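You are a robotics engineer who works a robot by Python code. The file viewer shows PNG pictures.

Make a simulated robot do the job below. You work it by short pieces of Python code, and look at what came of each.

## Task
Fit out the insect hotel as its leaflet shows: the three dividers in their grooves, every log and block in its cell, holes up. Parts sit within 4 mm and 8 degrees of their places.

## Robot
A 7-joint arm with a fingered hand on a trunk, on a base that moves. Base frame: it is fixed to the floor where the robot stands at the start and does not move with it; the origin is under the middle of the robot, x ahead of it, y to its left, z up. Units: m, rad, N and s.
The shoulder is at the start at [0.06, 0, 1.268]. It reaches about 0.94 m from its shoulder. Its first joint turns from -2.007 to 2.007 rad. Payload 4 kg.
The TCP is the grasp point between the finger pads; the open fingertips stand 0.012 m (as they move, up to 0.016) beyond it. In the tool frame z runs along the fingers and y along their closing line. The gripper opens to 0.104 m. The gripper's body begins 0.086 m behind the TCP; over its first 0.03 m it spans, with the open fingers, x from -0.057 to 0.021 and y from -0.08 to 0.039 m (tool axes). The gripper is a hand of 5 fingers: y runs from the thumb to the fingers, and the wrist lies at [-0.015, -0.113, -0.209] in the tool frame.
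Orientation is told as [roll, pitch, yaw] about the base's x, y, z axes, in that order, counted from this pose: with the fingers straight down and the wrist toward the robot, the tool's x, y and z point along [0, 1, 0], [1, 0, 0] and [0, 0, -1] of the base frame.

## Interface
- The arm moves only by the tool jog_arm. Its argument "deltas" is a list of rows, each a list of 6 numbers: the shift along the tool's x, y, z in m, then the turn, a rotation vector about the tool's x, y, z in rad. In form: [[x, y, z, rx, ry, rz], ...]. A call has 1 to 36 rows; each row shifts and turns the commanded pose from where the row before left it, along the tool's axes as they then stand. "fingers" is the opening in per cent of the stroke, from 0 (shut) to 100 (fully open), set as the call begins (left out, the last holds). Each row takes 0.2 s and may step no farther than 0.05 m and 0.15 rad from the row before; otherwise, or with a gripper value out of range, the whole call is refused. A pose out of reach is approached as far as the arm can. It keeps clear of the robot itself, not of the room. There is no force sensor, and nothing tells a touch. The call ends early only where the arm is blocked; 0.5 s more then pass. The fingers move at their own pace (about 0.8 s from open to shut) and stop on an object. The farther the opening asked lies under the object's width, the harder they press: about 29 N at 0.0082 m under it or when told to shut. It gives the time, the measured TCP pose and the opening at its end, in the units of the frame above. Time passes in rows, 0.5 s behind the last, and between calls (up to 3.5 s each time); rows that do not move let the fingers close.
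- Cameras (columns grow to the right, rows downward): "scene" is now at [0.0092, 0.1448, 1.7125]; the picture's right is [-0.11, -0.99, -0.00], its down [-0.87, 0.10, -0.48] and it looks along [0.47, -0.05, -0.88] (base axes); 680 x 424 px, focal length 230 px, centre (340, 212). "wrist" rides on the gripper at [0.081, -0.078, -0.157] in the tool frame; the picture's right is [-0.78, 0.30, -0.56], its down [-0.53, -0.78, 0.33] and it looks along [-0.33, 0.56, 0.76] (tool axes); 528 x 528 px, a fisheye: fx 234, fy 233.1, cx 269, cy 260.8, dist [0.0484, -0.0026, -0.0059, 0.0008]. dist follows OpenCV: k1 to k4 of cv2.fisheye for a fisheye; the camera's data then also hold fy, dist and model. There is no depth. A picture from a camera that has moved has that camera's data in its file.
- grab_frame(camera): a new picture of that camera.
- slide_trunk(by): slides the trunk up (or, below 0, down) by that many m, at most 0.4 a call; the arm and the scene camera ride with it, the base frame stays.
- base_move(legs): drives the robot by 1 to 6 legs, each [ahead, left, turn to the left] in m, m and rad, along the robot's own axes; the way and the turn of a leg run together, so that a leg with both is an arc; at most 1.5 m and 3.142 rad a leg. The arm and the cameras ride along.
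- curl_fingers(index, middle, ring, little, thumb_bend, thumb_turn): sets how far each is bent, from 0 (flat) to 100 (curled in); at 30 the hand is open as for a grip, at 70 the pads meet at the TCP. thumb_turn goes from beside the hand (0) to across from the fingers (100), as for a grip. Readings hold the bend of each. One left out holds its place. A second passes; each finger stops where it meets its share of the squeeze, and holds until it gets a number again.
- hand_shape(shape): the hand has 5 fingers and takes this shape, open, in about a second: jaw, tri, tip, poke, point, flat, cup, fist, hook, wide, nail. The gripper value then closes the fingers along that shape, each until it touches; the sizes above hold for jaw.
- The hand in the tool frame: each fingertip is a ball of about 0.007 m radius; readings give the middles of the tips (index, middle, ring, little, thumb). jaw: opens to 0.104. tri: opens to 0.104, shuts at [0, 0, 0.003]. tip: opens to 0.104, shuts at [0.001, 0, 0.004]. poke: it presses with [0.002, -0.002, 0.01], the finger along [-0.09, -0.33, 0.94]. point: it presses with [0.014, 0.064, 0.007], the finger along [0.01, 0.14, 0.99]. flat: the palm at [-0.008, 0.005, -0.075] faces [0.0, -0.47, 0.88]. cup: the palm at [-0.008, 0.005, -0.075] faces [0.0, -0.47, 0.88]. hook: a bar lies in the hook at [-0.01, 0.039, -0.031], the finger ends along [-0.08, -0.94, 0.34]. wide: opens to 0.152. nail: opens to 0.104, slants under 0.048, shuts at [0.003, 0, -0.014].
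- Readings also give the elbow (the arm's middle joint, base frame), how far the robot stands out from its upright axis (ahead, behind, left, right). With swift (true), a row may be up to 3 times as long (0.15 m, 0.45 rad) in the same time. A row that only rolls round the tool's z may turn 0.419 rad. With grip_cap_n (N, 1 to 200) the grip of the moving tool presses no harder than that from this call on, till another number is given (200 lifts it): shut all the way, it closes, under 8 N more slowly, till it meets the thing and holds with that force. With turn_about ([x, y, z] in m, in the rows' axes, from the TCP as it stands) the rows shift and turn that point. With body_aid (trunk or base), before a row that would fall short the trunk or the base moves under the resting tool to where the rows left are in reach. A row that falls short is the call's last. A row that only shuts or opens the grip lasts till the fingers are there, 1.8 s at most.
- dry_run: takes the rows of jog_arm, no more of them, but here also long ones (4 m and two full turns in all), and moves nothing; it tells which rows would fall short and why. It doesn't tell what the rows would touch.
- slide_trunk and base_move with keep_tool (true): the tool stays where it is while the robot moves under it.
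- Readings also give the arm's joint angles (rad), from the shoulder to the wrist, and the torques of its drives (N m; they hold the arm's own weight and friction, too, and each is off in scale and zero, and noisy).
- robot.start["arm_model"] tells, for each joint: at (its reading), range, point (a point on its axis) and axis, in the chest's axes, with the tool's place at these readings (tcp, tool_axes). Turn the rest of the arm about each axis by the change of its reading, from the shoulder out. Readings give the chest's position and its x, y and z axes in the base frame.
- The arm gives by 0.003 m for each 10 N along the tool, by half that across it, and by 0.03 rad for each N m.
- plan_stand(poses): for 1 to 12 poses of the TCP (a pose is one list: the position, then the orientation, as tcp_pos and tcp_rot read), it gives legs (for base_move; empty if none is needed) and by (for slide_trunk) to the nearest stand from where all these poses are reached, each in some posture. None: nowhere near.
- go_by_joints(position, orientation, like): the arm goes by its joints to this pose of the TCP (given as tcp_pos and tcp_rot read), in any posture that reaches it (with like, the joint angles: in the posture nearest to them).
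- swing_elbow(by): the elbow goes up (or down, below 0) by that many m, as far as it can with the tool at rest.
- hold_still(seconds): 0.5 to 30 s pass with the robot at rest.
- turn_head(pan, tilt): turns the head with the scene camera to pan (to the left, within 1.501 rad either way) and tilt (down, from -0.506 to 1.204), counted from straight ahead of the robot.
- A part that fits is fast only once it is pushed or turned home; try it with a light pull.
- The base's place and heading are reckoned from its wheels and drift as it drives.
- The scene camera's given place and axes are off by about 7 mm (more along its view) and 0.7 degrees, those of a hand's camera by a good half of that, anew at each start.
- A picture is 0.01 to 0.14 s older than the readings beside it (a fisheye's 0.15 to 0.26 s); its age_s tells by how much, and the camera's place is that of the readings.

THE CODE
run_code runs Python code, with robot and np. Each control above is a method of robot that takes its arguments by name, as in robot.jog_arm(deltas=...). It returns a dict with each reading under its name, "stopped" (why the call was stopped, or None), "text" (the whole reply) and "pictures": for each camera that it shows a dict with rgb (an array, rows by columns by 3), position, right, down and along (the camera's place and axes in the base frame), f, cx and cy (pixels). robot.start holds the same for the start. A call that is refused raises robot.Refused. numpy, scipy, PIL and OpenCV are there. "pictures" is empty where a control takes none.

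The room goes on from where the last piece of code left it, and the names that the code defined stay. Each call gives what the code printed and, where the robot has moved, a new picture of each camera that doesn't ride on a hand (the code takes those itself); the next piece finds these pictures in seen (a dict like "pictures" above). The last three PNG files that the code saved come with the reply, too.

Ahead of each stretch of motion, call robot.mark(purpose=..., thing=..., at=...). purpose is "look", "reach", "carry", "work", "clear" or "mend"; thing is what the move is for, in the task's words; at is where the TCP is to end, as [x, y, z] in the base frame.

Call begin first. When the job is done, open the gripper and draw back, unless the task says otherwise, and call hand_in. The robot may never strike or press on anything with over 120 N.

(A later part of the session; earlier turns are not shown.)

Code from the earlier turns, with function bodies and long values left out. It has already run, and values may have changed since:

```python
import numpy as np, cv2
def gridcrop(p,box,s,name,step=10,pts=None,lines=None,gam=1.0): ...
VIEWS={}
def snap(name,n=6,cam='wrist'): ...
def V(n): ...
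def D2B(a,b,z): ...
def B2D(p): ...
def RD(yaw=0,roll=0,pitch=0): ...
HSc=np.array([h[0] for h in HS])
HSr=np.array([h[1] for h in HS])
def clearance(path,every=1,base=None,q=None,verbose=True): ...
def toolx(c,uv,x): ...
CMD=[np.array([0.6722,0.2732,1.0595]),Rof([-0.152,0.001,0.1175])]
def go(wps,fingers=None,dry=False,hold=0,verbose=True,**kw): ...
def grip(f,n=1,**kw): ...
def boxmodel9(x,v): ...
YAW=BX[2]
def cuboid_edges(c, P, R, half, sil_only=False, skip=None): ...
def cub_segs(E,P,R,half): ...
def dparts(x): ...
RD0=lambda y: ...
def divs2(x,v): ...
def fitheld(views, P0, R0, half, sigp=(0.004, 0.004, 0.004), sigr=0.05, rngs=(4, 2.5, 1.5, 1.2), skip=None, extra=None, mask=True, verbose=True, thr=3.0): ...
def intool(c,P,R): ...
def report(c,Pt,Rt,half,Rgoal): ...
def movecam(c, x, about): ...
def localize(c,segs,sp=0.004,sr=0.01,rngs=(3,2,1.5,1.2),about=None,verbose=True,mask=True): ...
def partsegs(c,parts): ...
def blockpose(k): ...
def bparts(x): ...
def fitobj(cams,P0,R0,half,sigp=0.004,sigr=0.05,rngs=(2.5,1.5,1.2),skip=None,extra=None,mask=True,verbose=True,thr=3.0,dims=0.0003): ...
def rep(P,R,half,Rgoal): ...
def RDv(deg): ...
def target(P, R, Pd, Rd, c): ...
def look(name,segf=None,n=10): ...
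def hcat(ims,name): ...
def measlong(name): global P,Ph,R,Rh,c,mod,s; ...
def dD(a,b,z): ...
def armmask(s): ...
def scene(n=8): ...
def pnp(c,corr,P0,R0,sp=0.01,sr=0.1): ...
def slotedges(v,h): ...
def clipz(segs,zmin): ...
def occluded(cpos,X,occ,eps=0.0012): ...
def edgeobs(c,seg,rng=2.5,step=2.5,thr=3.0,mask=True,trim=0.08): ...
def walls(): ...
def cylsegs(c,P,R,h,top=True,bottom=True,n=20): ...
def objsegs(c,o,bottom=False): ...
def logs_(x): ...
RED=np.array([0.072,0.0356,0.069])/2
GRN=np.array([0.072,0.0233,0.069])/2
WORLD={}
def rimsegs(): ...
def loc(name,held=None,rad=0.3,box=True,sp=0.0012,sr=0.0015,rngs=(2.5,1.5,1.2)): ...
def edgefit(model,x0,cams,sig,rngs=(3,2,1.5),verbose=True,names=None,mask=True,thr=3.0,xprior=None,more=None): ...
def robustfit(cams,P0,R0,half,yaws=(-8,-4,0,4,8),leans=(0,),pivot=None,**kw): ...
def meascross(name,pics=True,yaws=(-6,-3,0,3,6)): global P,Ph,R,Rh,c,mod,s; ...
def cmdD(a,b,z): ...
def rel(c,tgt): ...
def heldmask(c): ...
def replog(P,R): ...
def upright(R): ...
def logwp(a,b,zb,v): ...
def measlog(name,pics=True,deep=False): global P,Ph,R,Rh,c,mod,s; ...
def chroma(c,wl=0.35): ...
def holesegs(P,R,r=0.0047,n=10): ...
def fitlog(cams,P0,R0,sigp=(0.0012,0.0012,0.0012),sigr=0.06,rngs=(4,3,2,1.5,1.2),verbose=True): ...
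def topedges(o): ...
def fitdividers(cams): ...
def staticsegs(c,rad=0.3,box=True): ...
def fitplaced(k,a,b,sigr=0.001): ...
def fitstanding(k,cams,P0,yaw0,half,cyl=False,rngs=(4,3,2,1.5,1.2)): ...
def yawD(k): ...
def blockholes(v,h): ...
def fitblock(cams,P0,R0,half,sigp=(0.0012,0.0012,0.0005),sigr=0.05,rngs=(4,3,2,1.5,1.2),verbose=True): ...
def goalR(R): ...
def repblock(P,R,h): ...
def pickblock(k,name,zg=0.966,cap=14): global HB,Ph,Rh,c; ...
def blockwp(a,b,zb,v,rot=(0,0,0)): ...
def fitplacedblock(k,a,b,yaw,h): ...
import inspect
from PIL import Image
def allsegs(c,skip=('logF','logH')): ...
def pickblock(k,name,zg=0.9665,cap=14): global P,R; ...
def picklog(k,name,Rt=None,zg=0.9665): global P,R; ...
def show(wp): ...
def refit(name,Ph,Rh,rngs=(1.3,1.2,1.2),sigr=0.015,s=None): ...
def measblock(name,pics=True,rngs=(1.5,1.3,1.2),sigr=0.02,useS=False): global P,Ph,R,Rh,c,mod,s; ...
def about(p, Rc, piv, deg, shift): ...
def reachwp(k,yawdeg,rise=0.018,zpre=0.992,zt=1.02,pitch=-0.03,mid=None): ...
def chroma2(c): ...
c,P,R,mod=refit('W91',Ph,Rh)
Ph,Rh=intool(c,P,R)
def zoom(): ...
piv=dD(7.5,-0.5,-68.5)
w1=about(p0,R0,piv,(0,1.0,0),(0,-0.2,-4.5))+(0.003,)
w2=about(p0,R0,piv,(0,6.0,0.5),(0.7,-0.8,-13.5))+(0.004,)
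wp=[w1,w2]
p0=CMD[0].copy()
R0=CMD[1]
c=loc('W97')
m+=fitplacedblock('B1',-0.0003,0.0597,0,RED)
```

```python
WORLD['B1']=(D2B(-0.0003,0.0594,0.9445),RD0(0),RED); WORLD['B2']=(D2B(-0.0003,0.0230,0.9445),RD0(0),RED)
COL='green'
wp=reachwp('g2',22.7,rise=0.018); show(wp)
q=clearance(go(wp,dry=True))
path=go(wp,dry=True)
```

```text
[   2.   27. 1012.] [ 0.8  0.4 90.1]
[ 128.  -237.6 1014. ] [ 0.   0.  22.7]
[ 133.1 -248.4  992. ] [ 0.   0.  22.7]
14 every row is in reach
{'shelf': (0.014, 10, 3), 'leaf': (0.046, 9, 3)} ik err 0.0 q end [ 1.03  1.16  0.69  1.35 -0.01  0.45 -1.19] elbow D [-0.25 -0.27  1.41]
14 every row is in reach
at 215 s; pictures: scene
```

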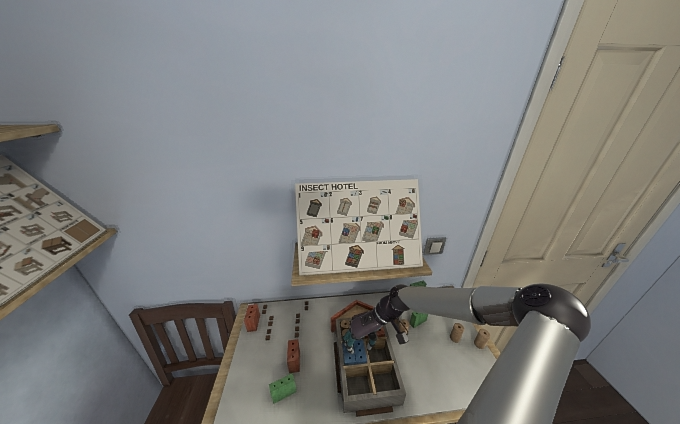

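```python
o=WORLD['g2']; Rg=RD(np.radians(22.7),0,-0.03)
wp=[(CMD[0]+[0,0,0.016],CMD[1],0.02),(D2B(0.035,-0.13,1.010),RD(np.radians(45),0,-0.03)),(D2B(0.118,-0.243,1.0),Rg),(np.r_[o[0][:2],0.990],Rg,0.015)]
q=clearance(go(wp,dry=True))
robot.mark(purpose='reach',thing='green block',at=[float(v) for v in np.r_[o[0][:2],0.9665]])
go(wp,fingers=39)
snap('W98',8); c=loc('W98',rad=0.35,sp=0.002,sr=0.003,rngs=(3,2,1.5,1.2))
print((B2D(c['tt'])*1e3).round(1))
gridcrop(c,(100,130,400,430),3.3,'a.png',gam=.7,lines=allsegs(c,skip=('r1','r3','g1')))
```

```text
14 every row is in reach
{'shelf': (0.035, 11, 3)} ik err 0.0 q end [ 1.02  1.17  0.69  1.34  0.    0.45 -1.2 ] elbow D [-0.25 -0.27  1.41]
t 219.2 D [ 129.8 -249.8  990.7] err mm [-3.3 -1.4  0.7] deg [ 0.01 -0.18 -0.05] gap 0.04 
 q [1.038, 1.159, 0.696, 1.356, -0.007, 0.449, -1.199] tau [-0.58, -21.31, 5.1, -3.94, 0.45, -0.35, 0.06] elbow [-0.25 -0.27  1.41]
x=-0.4(0.1) y=0.7(0.0) z=0.1(0.2) rx=0.6(0.9) ry=3.6(1.1) rz=0.8(0.5) {'c': (381, 0.3)}
[ 130.4 -250.4  990.6]
at 219 s; pictures: scene, a.png
```

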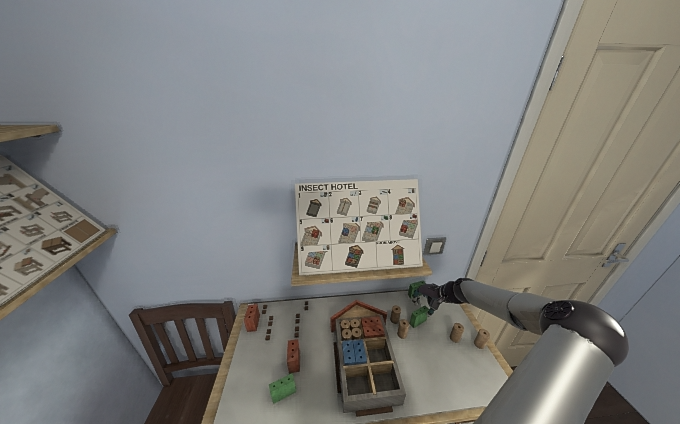

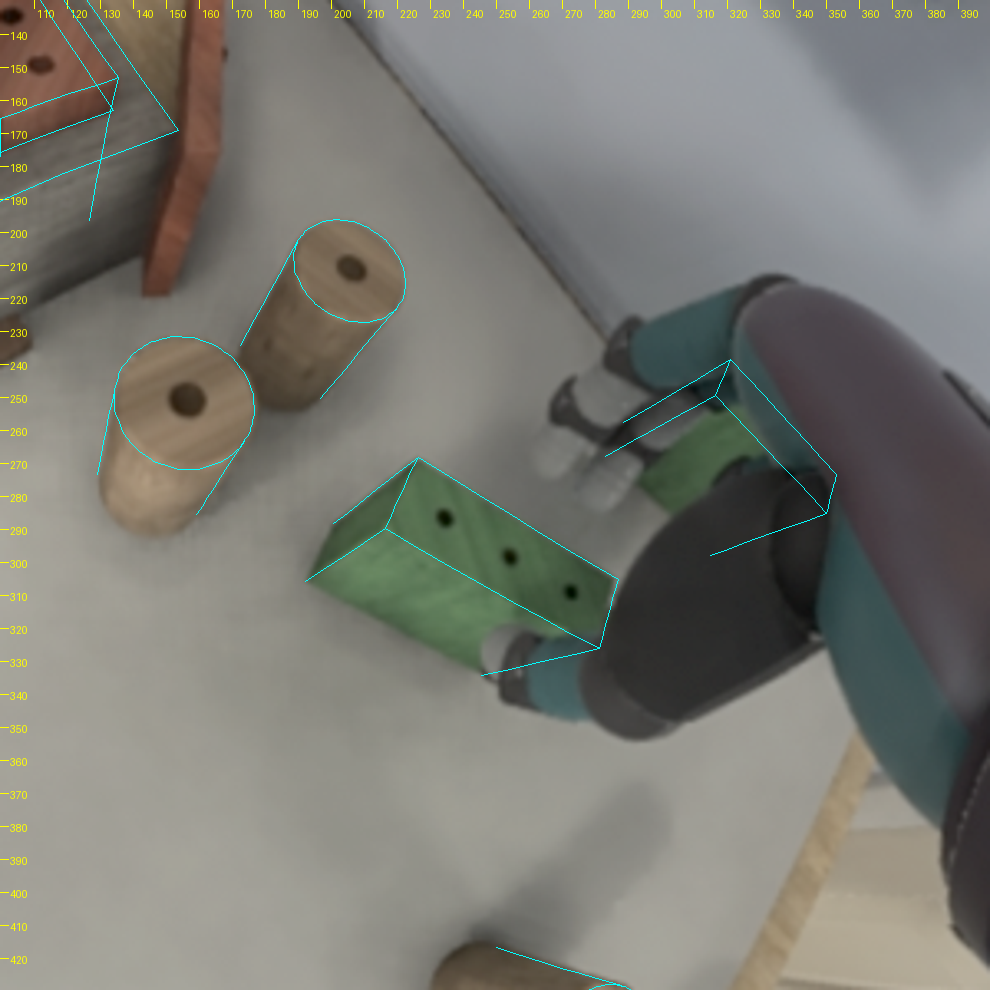

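```python
pickblock('g2','W99')
gridcrop(c,(180,225,330,375),5,'a.png',gam=.7,lines=objsegs(c,(P,R,HB))+[[P+R@np.array(a),P+R@np.array(b)] for a,b in blockholes('W',HB)])
```

```text
block at [ 133.6 -248.7  932.4] was [ 133.1 -248.4  933. ]
t 222.3 gap 0.0176 bend [63.0, 64.0, 99.0, 100.0, 62.0, 100.0] tips [[0.0078, 0.0155, 0.0033], [-0.009, 0.0151, 0.0041], [0.0001, -0.018, 0.0027]] D [ 134.5 -248.8  967.6] None
x=0.4(0.1) y=-0.1(0.0) z=0.2(0.1) rx=1.6(0.7) ry=1.9(0.9) rz=-1.9(0.5) {'c': (380, 0.42)}
a=-0.5(0.2) b=0.0(0.1) z=-0.1(0.2) ra=-5.7(2.0) rb=-4.0(1.9) rz=-24.9(2.4) {'W': (148, 0.23)}
block top [133.0, -248.7, 966.9] bottom [133.3, -249.1, 897.9] rot [-0.37 -0.19 20.7 ] | bottom a 109.7 157.0 b -286.9 -211.3 z 897.6 898.1
true tool [ 134.2 -248.4  967.4] in tool [-0.0001 -0.0024  0.035 ]
at 222 s; pictures: scene, a.png
```

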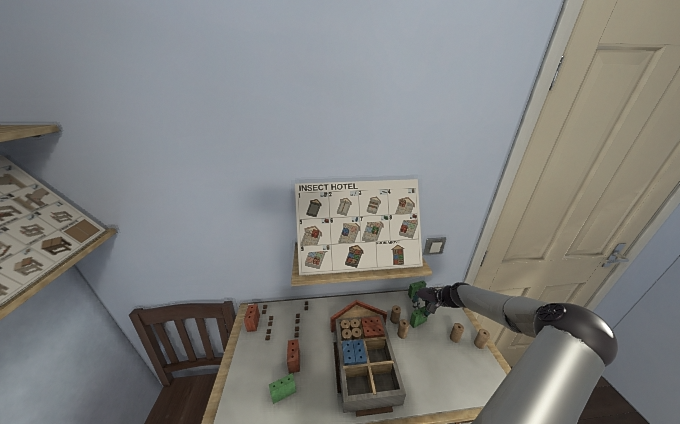

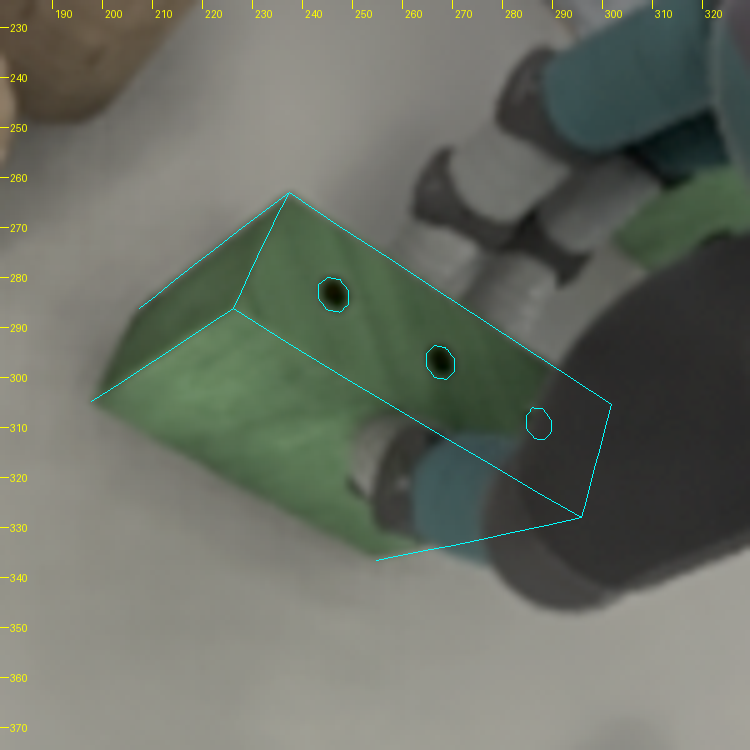

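```python
p0=CMD[0].copy()
h=blockwp(0.017,-0.0436,0.9755,0.015,rot=(-4,0,0))
wp=[(p0+[0,0,0.015],CMD[1],0.015),(p0+dD(-55,0,70),CMD[1]),(h[0]+dD(12,-125,10),h[1]),(h[0]+dD(0,-25,7),h[1]),h]
show(wp); assert np.linalg.norm(B2D(h[0])-[0.017,-0.04,1.043])<0.012
clearance(go(wp,dry=True))
robot.mark(purpose='carry',thing='green block',at=[float(v) for v in D2B(0.0245,-0.041,0.995)])
go(wp)
measblock('W100',rngs=(2.5,1.5,1.2))
```

```text
[ 136.6 -246.6  980.9] [ 0.  -0.  22.2]
[  81.6 -246.6 1035.9] [ 0.  -0.  22.2]
[  32.6 -162.1 1053.4] [-3.6  0.2  1.5]
[  20.6  -62.1 1050.4] [-3.6  0.2  1.5]
[  20.6  -37.1 1043.4] [-3.6  0.2  1.5]
12 every row is in reach
{'shelf': (0.037, 2, 3)} ik err 0.0 q end [ 0.59  0.6   0.5   2.19  0.51 -0.3  -0.85] elbow D [-0.25 -0.1   1.56]
t 225.9 D [  19.4  -38.6 1043.2] err mm [-1.2 -1.4 -0.2] deg [-0.12  0.01  0.16] gap 0.0168 
 q [0.59, 0.59, 0.492, 2.196, 0.48, -0.295, -0.822] tau [0.63, -13.19, 2.18, -3.96, -0.19, -0.78, 0.03] elbow [-0.25 -0.1   1.56]
x=-0.4(0.1) y=-0.0(0.1) z=-0.9(0.1) rx=1.0(0.6) ry=-3.3(0.6) rz=1.3(0.2) {'c': (811, 0.27)}
a=-0.6(0.2) b=0.2(0.2) z=-0.2(0.3) ra=-18.0(2.6) rb=0.4(2.4) rz=17.0(3.0) {'W': (145, 0.4)}
block top [18.1, -38.6, 1043.2] bottom [17.6, -44.8, 974.5] rot [-5.12  0.48  0.99] | bottom a 5.3 29.8 b -80.9 -8.8 z 971.2 977.8
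in tool [-0.0005 -0.003   0.0351] [ 0.024  0.032 -0.999] tool D [  19.9  -38.9 1043.9] cmd [  20.6  -37.1 1043.4] gap 0.0168
at 226 s; pictures: scene, a.png
```

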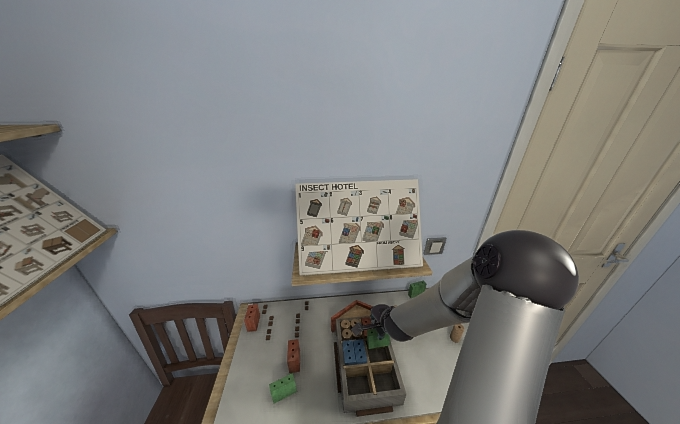

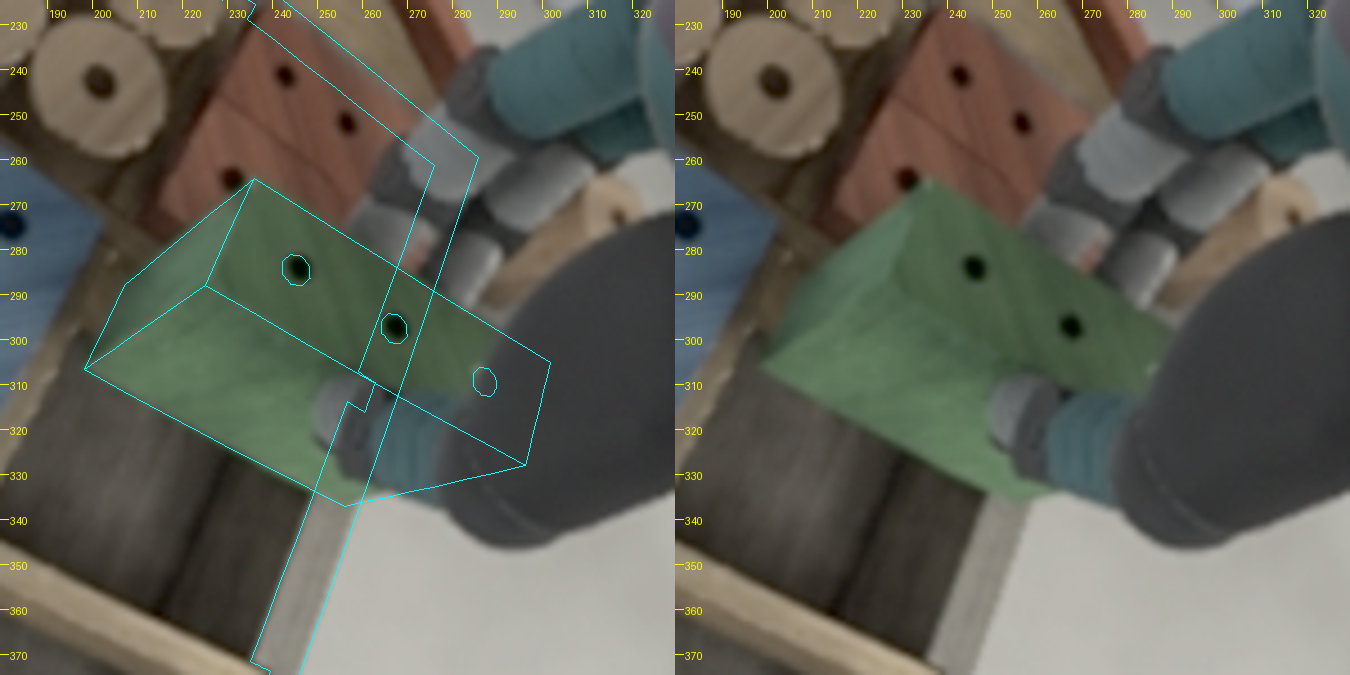

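```python
wp=[blockwp(0.018,-0.0435,0.9668,0.005,rot=(-4.5,0,0)),blockwp(0.0185,-0.0385,0.9663,0.003,rot=(-4.5,0,0))]
show(wp); go(wp); measblock('W101',pics=False); zoom()
```

```text
[  20.5  -36.6 1035.8] [-3.  -0.3  0.5]
[  21.   -31.6 1035.3] [-3.  -0.3  0.5]
t 227.2 D [  20.   -34.6 1035.8] err mm [-1.  -3.   0.5] deg [-0.16 -0.21  0.06] gap 0.0179 
 q [0.586, 0.621, 0.508, 2.203, 0.475, -0.347, -0.799] tau [-0.6, -13.24, 1.87, -3.67, -0.08, -0.73, 0.0] elbow [-0.25 -0.11  1.55]
x=0.0(0.1) y=2.0(0.1) z=-0.9(0.1) rx=-1.7(0.8) ry=-2.2(0.7) rz=-0.5(0.3) {'c': (518, 0.31)}
a=-0.3(0.2) b=-1.2(0.2) z=0.2(0.3) ra=27.0(3.0) rb=-17.1(2.1) rz=58.7(3.1) {'W': (138, 0.4)}
block top [17.8, -36.9, 1035.6] bottom [19.5, -40.3, 966.7] rot [-2.85 -1.34  3.26] | bottom a 5.8 33.2 b -76.9 -3.7 z 964.6 968.8
in tool [-0.0008 -0.0025  0.035 ] [-0.003  0.011 -1.   ] tool D [  19.9  -36.  1036.1] cmd [  21.   -31.6 1035.3] gap 0.0179
at 227 s; pictures: scene, a.png
```

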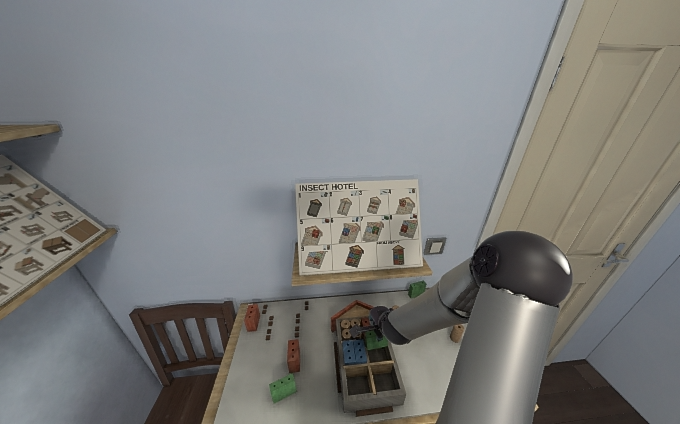

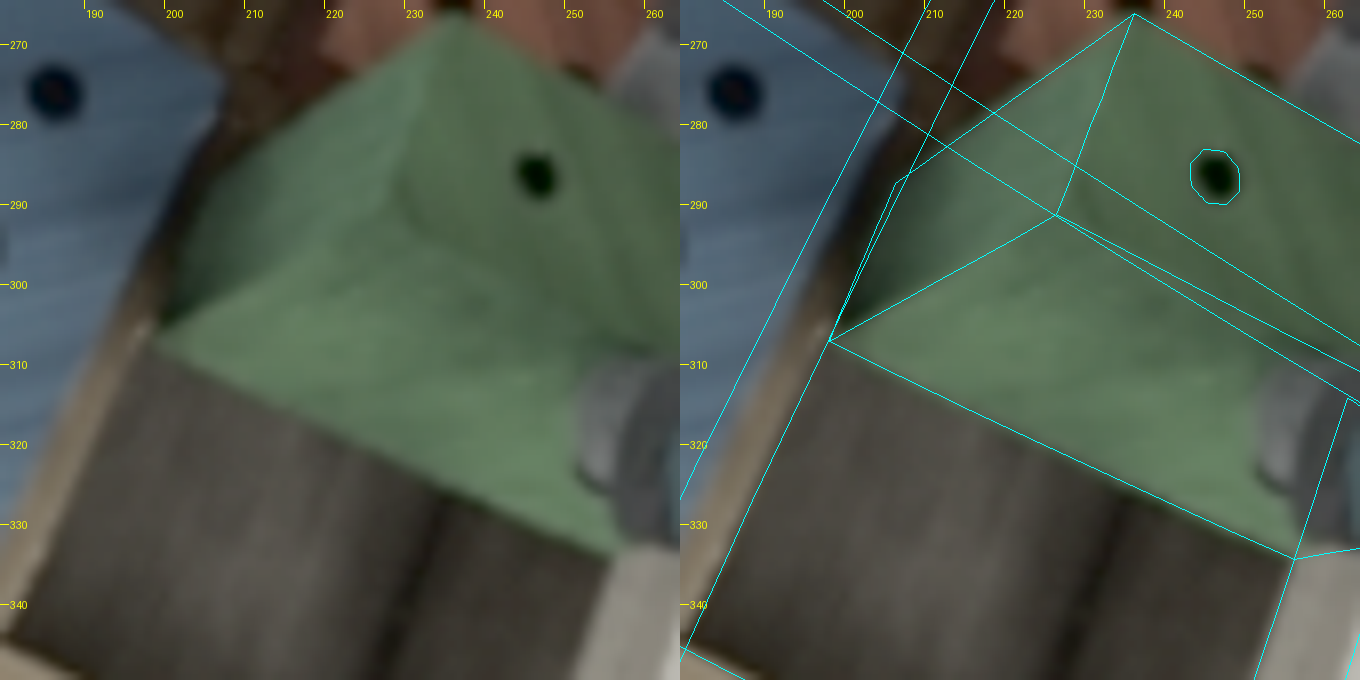

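```python
c,P,R,mod=refit('W101',Ph,Rh,rngs=(2.5,1.5,1.2)); Ph,Rh=intool(c,P,R); print(Ph.round(4),Rh.round(3))
for n in ['W99','W100','W101']: print(VIEWS[n]['tips'][[0,1,4]].tolist())
hcat([gridcrop(V('W100'),(190,225,330,365),4.8,'t.png',gam=.6),gridcrop(c,(190,225,330,365),4.8,'t.png',gam=.6,lines=mod('W'))],'a.png')
```

```text
x=0.1(0.1) y=2.0(0.1) z=-0.9(0.1) rx=-1.6(0.8) ry=-2.2(0.7) rz=-0.4(0.3) {'c': (523, 0.3)}
a=-0.0(0.2) b=-0.1(0.2) z=0.1(0.3) ra=3.4(3.1) rb=0.4(2.1) rz=1.6(3.1) {'W': (136, 0.38)}
block top [17.8, -37.0, 1035.7] bottom [19.4, -40.2, 966.8] rot [-2.66 -1.32  3.35] | bottom a 5.7 33.2 b -76.8 -3.6 z 964.8 968.7
[-0.0008 -0.0025  0.0349] [[ 0.999 -0.049 -0.007]
 [-0.049 -0.999  0.012]
 [-0.007 -0.011 -1.   ]]
[[0.0078, 0.0155, 0.0033], [-0.009, 0.0151, 0.0041], [0.0001, -0.018, 0.0027]]
[[0.0078, 0.0155, 0.0033], [-0.009, 0.0151, 0.0041], [0.0001, -0.018, 0.0027]]
[[0.0092, 0.0145, 0.0037], [-0.009, 0.0151, 0.0041], [-0.0014, -0.0179, 0.0032]]
at 227 s; pictures: a.png
```

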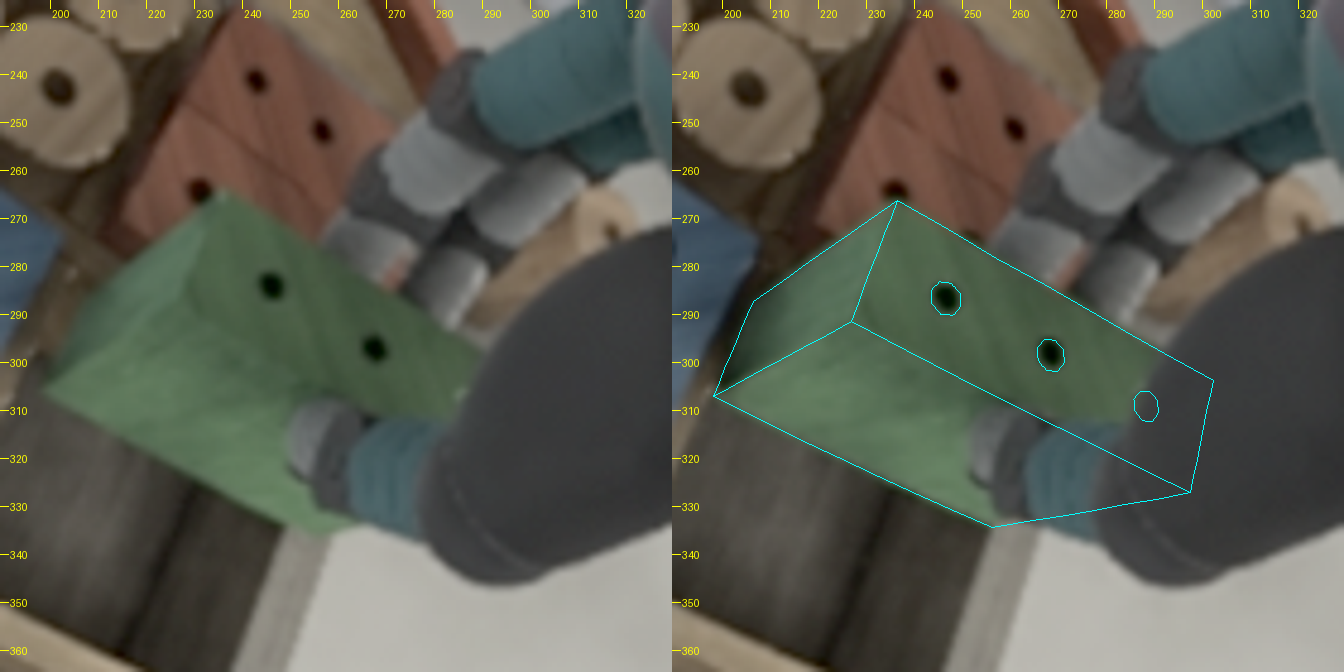

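```python
wp=[blockwp(0.0195,-0.0400,0.9663,0.003,rot=(-3.2,0,0.2))]
show(wp); go(wp,wmax=0.03); measblock('W102',pics=False,rngs=(2.5,1.5,1.2)); zoom()
```

```text
[  22.8  -30.8 1034.8] [-3.5  1.  -2.7]
t 228.4 D [  21.2  -32.9 1036.2] err mm [-1.6 -2.1  1.4] deg [-0.19 -0.28  0.2 ] gap 0.0179 
 q [0.494, 0.6, 0.436, 2.189, 0.592, -0.34, -0.82] tau [-0.36, -14.09, 1.72, -3.85, -0.11, -0.47, 0.01] elbow [-0.24 -0.09  1.56]
x=0.0(0.1) y=1.8(0.1) z=0.3(0.1) rx=-4.1(0.6) ry=-3.3(0.6) rz=-2.5(0.2) {'c': (795, 0.31)}
a=0.3(0.2) b=0.4(0.2) z=-0.2(0.3) ra=-20.7(3.2) rb=15.8(2.0) rz=-13.3(3.1) {'W': (132, 0.26)}
block top [19.7, -34.7, 1035.0] bottom [18.7, -39.8, 966.2] rot [-4.2   0.84 -0.2 ] | bottom a 6.9 30.4 b -75.7 -3.8 z 963.4 969.0
in tool [-0.0011 -0.0028  0.0351] [ 0.015  0.027 -1.   ] tool D [  21.5  -34.1 1035.6] cmd [  22.8  -30.8 1034.8] gap 0.0179
at 228 s; pictures: scene, a.png
```

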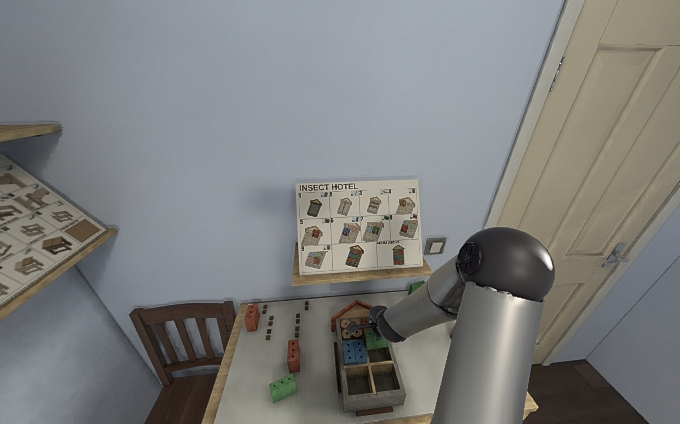

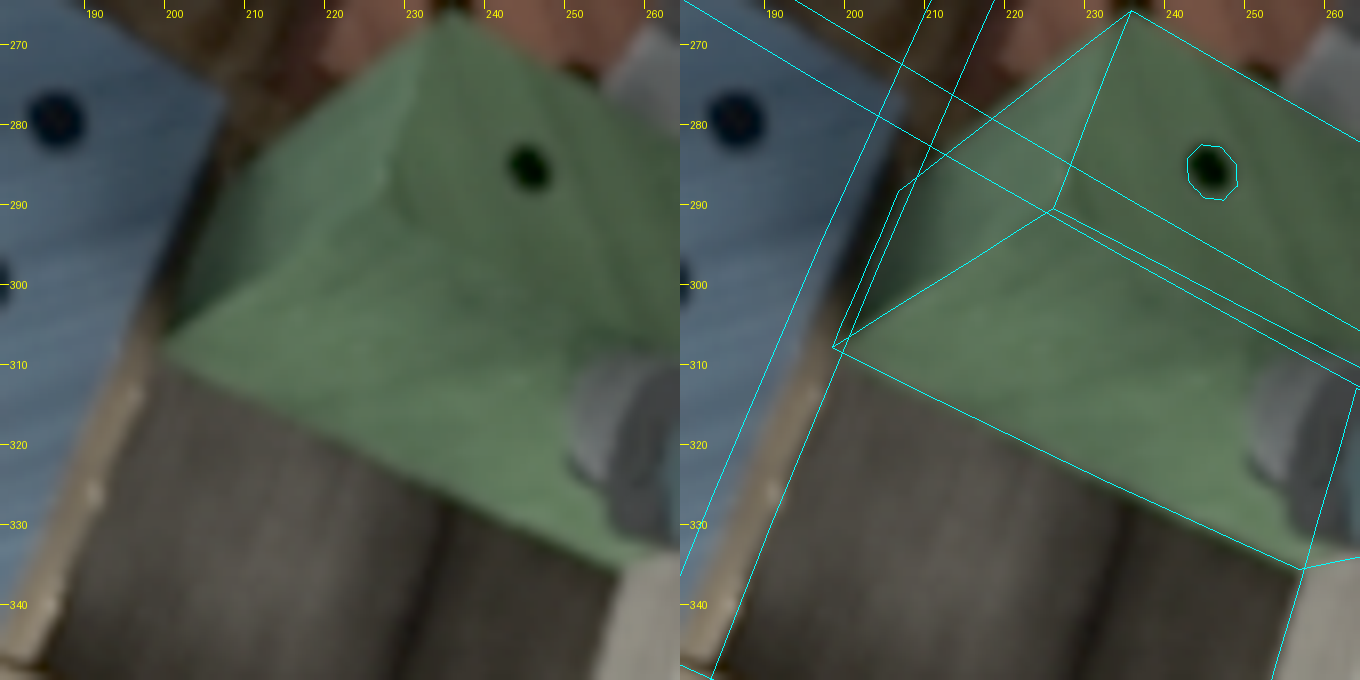

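```python
wp=[blockwp(0.0190,-0.0400,0.9605,0.004,rot=(-3.8,0,0)),blockwp(0.020,-0.0420,0.952,0.005),blockwp(0.0228,-0.0422,0.937,0.007)]
show(wp); go(wp); measblock('W103')
```

```text
[  22.1  -31.6 1029.2] [-3.1  0.2 -2.5]
[  23.1  -38.2 1020.8] [ 0.7  0.2 -2.4]
[  25.9  -38.4 1005.8] [ 0.7  0.2 -2.4]
t 230.1 D [  24.   -41.9 1006.7] err mm [-1.8 -3.5  0.9] deg [ 0.21 -0.33  0.03] gap 0.0175 
 q [0.665, 0.747, 0.545, 2.166, 0.389, -0.387, -0.735] tau [-0.4, -14.42, 2.36, -3.14, -0.26, -0.76, 0.03] elbow [-0.23 -0.14  1.52]
x=-0.3(0.0) y=1.2(0.1) z=-2.2(0.1) rx=-3.2(0.7) ry=1.2(0.9) rz=0.4(0.2) {'c': (579, 0.3)}
a=0.3(0.2) b=1.6(0.1) z=-0.2(0.3) ra=4.8(4.0) rb=-8.3(2.3) rz=-33.4(3.2) {'W': (132, 0.37)}
block top [23.1, -41.8, 1008.4] bottom [24.0, -41.2, 939.4] rot [ 0.52 -0.77 -2.31] | bottom a 10.9 37.1 b -77.7 -4.8 z 938.9 939.9
in tool [ 0.0007 -0.0022  0.0353] [ 0.01   0.019 -1.   ] tool D [  24.5  -43.  1009.2] cmd [  25.9  -38.4 1005.8] gap 0.0175
at 230 s; pictures: scene, a.png
```

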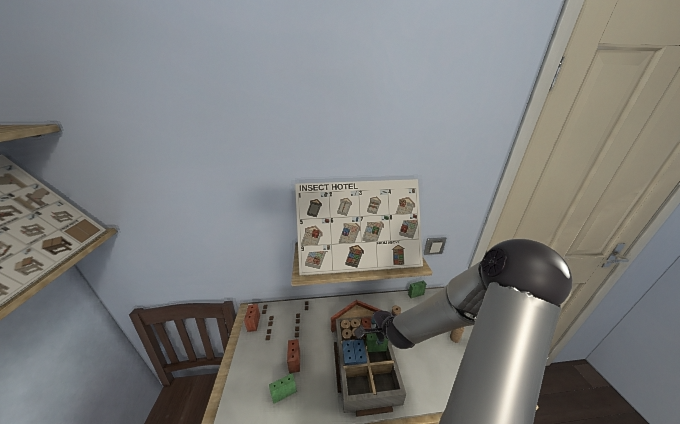

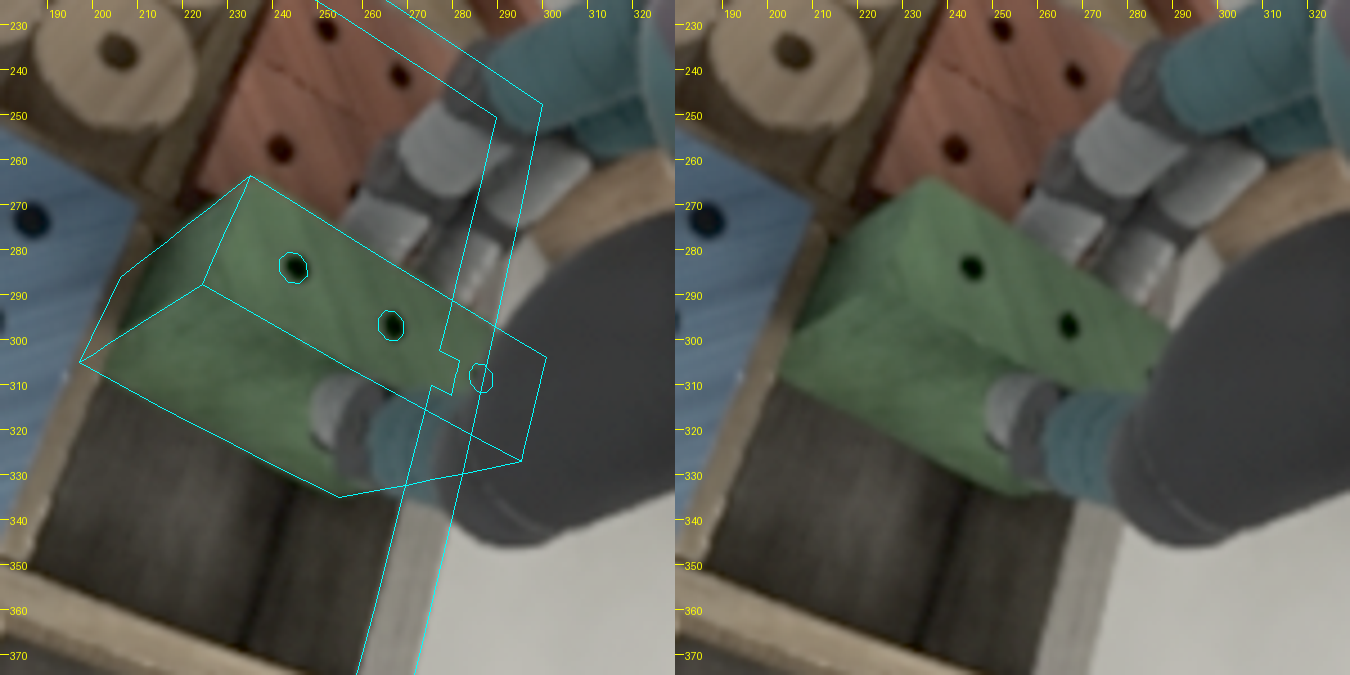

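```python
wp=[blockwp(0.0252,-0.0408,0.9255,0.005)]
show(wp); go(wp,wmax=0.02); measblock('W104')
```

```text
[ 28.1 -37.3 991.9] [ 0.2  1.  -0.1]
t 231.4 D [ 26.5 -40.9 993. ] err mm [-1.6 -3.6  1.1] deg [ 0.19 -0.27 -0.23] gap 0.0175 
 q [0.651, 0.791, 0.527, 2.138, 0.361, -0.384, -0.757] tau [-0.33, -14.84, 2.94, -2.43, -0.25, -0.76, 0.1] elbow [-0.22 -0.15  1.51]
x=-0.3(0.0) y=1.0(0.0) z=-0.9(0.1) rx=-3.8(0.6) ry=-1.2(0.5) rz=-0.5(0.2) {'c': (841, 0.31)}
a=0.2(0.2) b=-0.5(0.1) z=-0.2(0.3) ra=4.0(5.3) rb=-1.4(2.3) rz=-9.3(3.8) {'W': (122, 0.42)}
block top [25.9, -40.9, 992.8] bottom [25.8, -40.7, 923.8] rot [ 0.22  0.07 -0.71] | bottom a 13.7 37.9 b -76.8 -4.5 z 923.7 924.0
in tool [ 0.0003 -0.0019  0.0355] [ 0.006  0.018 -1.   ] tool D [ 27.2 -41.5 993.9] cmd [ 28.1 -37.3 991.9] gap 0.0175
at 231 s; pictures: scene, a.png
```

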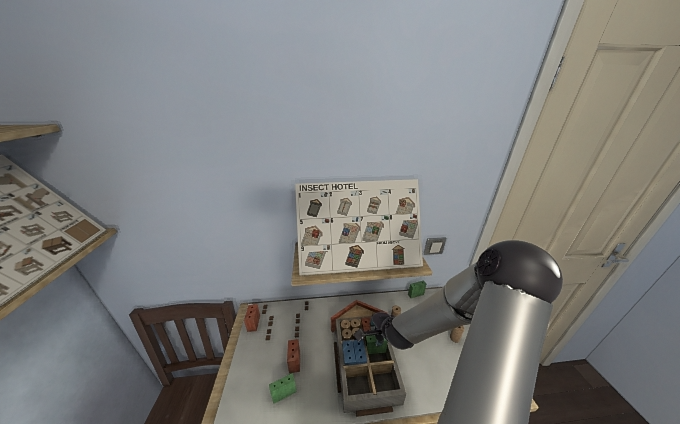

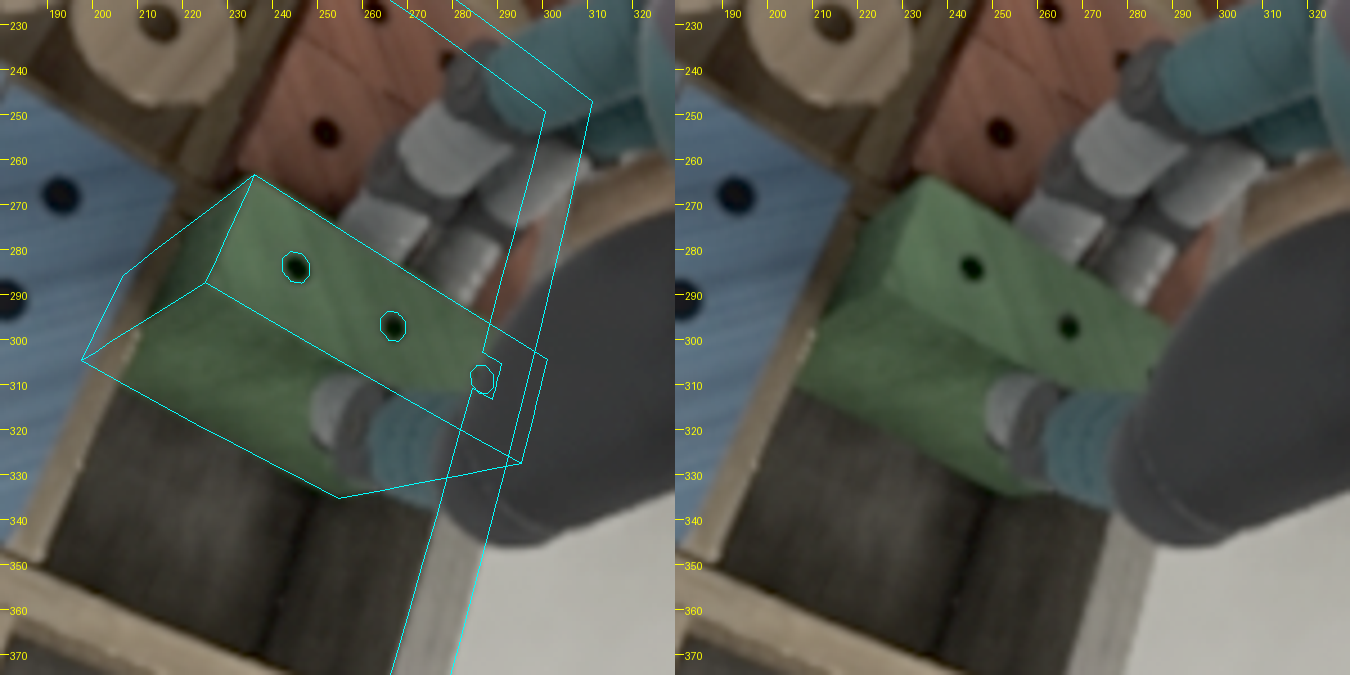

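```python
robot.mark(purpose='clear',thing='green block',at=[float(v) for v in CMD[0]+[0,0,0.02]])
grip(30)
snap('W105',8); c=loc('W105'); m=fitplacedblock('G1',0.0253,-0.0408,np.pi/2,GRN)
hcat([gridcrop(c,(180,205,340,375),4,'t.png',gam=.6,lines=m+rimsegs()),gridcrop(c,(180,205,340,375),4,'t.png',gam=.6)],'a.png')
print(HSc.round(3).tolist(),HSr.round(3).tolist())
o=WORLD['g3']; print(B2D(o[0]),np.degrees(np.arctan2(o[1][1,0],o[1][0,0])-YAW))
```

```text
t 232.8 gap 0.0316 bend [57.0, 58.0, 96.0, 97.0, 59.0, 100.0] tips [[0.0082, 0.0242, 0.0046], [-0.0087, 0.022, 0.0044], [0.0005, -0.0238, 0.003]] D [ 26.5 -40.5 993.3] None
x=0.4(0.0) y=0.5(0.0) z=-0.2(0.1) rx=-2.6(0.6) ry=-3.2(0.5) rz=-0.9(0.2) {'c': (924, 0.33)}
G1 block top [26.0, -42.1, 977.0] bottom [26.2, -42.2, 908.0] rot [-0.   -0.21 -1.07] | bottom a 13.9 38.6 b -78.4 -5.9 z 908.0 908.1
[[-0.015, -0.113, -0.209], [-0.015, -0.095, -0.185], [-0.015, -0.075, -0.158], [-0.015, -0.055, -0.132], [0.081, -0.078, -0.157], [0.045, -0.085, -0.17], [-0.04, -0.02, -0.112], [-0.04, 0.02, -0.085], [-0.04, 0.0, -0.1], [-0.018, -0.02, -0.112], [-0.018, 0.02, -0.085], [-0.018, 0.0, -0.1], [0.004, -0.02, -0.112], [0.004, 0.02, -0.085], [0.004, 0.0, -0.1], [0.008, 0.048, -0.035], [-0.009, 0.048, -0.035], [0.0, -0.04, -0.07]] [0.04, 0.04, 0.042, 0.042, 0.022, 0.015, 0.02, 0.02, 0.02, 0.02, 0.02, 0.02, 0.02, 0.02, 0.02, 0.011, 0.011, 0.022]
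[ 0.27011742 -0.29527521  0.933     ] 101.74817078656523
at 233 s; pictures: scene, a.png
```

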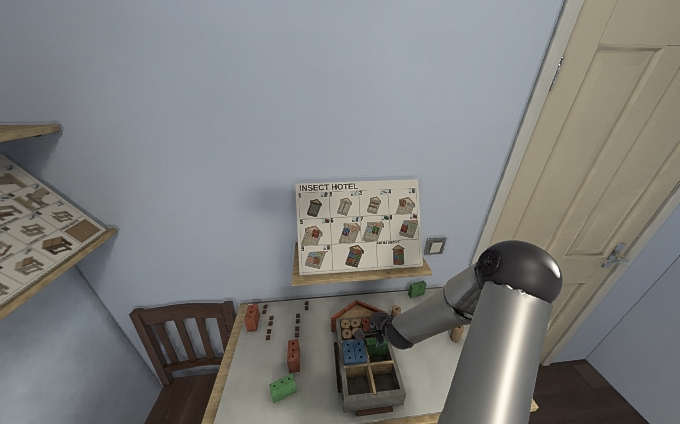

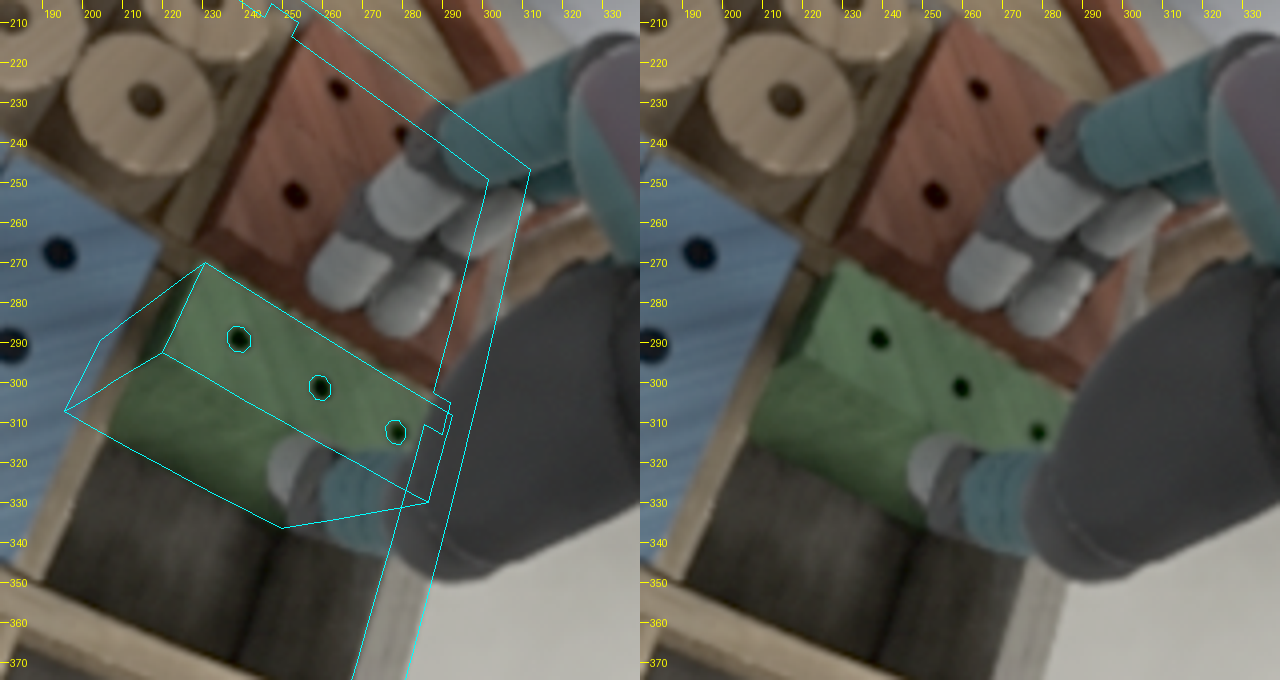

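```python
WORLD['G1']=(D2B(0.0252,-0.041,0.9445),RD0(np.pi/2-0.01),GRN)
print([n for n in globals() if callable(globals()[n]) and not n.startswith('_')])
gridcrop(V('W105'),(240,200,360,320),8,'a.png',gam=.6)
c1=loc('W98'); c2=loc('W71')
def wl(a): return [[D2B(a,b,0.898),D2B(a,b+0.05,0.898)] for b in np.arange(-0.45,-0.1,0.05)]
hcat([gridcrop(c2,(150,130,330,290),4,'t.png',gam=.7,lines=wl(0.31)+wl(0.32)),gridcrop(c1,(170,120,330,280),4,'t.png',gam=.7,lines=wl(0.31)+wl(0.32))],'b.png')
```

```text
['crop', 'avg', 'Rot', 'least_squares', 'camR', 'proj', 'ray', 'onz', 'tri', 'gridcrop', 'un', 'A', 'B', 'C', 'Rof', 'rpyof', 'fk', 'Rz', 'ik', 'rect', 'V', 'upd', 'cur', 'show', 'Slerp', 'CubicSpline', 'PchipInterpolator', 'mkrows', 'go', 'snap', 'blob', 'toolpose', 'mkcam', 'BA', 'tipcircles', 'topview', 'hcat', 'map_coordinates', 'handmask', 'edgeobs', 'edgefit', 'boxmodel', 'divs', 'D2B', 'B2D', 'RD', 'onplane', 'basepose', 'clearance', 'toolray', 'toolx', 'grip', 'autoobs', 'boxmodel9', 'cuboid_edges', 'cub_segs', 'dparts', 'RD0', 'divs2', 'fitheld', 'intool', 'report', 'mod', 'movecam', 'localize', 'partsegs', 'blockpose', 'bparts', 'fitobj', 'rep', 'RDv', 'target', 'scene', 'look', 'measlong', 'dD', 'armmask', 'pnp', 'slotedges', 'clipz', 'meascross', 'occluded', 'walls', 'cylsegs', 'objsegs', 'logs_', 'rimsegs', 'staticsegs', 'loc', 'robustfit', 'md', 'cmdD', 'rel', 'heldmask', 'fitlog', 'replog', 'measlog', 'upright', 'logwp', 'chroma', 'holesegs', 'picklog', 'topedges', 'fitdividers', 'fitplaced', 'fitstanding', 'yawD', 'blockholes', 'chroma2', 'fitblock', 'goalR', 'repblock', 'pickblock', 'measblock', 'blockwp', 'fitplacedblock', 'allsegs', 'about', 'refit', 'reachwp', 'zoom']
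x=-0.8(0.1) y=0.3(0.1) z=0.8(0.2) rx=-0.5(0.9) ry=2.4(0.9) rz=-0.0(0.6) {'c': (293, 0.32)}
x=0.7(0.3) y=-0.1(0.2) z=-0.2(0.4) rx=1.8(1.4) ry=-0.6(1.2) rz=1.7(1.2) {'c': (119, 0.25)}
at 233 s; pictures: a.png, b.png
```

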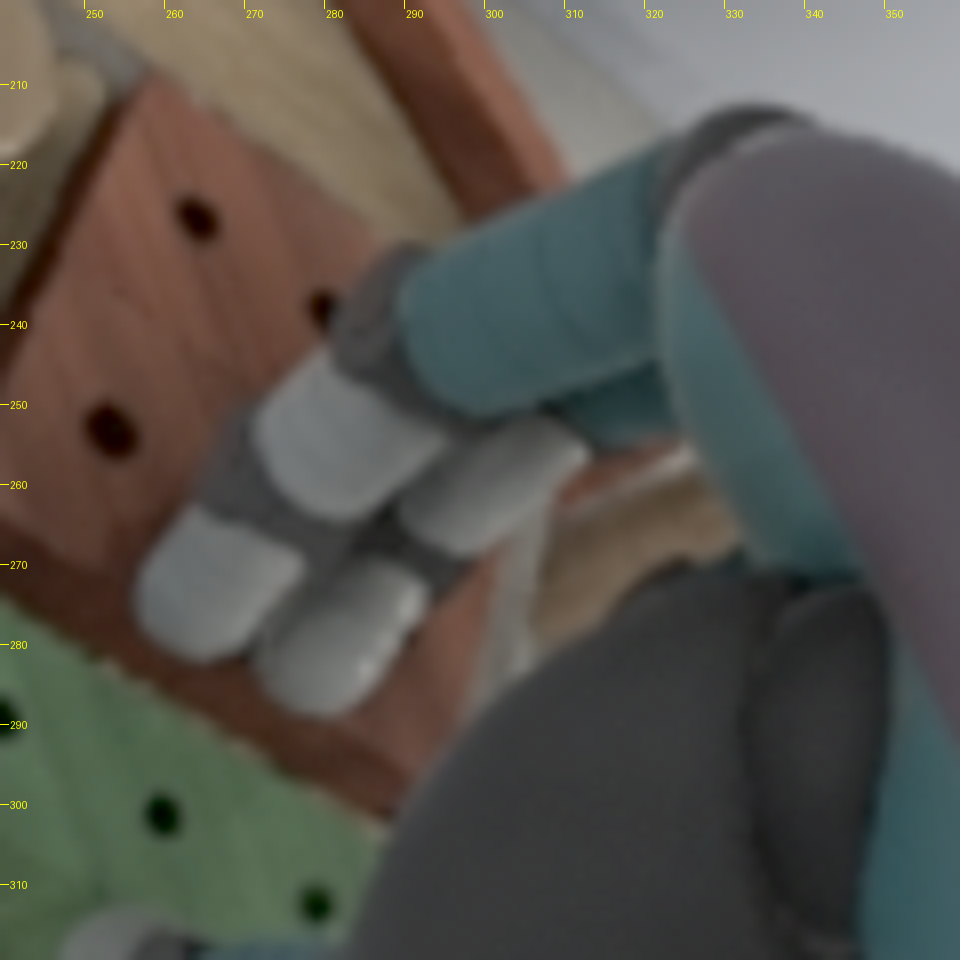

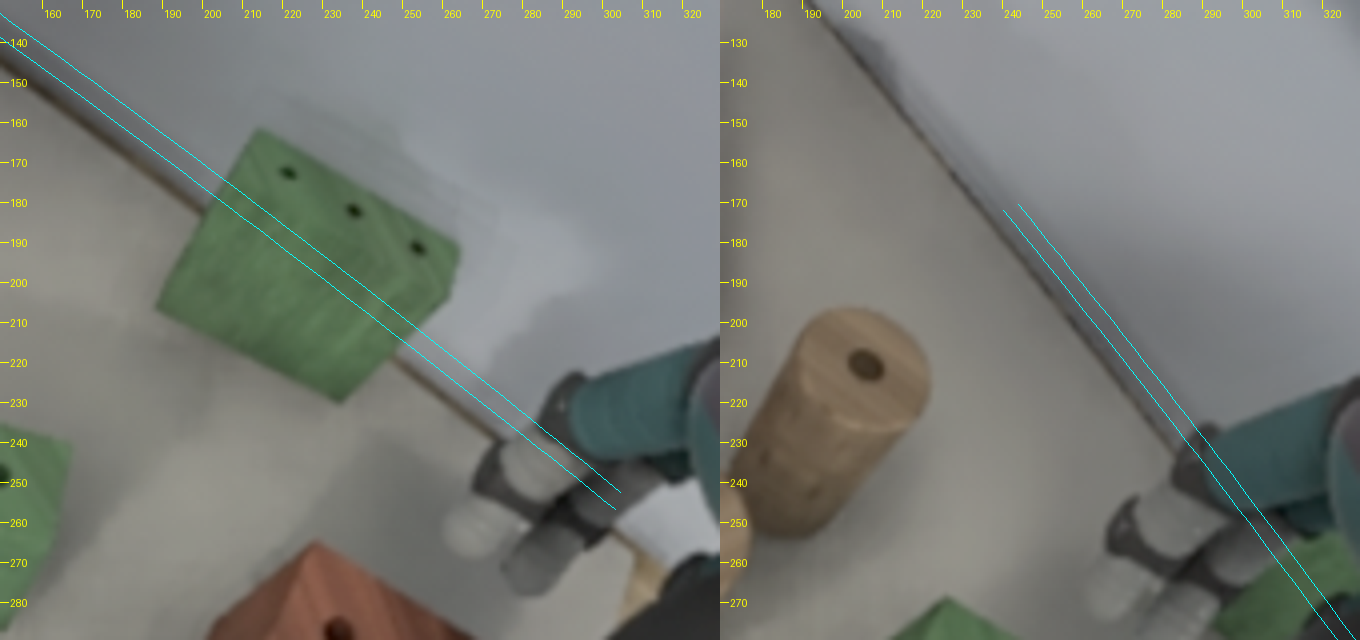

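```python
cc=V('W105')
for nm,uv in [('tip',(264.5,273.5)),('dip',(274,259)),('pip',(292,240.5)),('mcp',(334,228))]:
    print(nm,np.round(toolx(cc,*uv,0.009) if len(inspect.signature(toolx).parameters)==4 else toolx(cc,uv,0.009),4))
c0=V('W70'); 
hcat([gridcrop(c0,(360,110,470,210),6,'t.png',gam=.8),gridcrop(V('W71'),(300,60,460,205),4.1,'t.png',gam=.8)],'a.png')
Image.fromarray(VIEWS['W98']['rgb']).resize((800,800)).save('b.png')
```

```text
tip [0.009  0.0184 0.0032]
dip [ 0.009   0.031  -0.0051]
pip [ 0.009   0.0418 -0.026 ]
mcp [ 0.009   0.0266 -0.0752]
at 233 s; pictures: a.png, b.png
```

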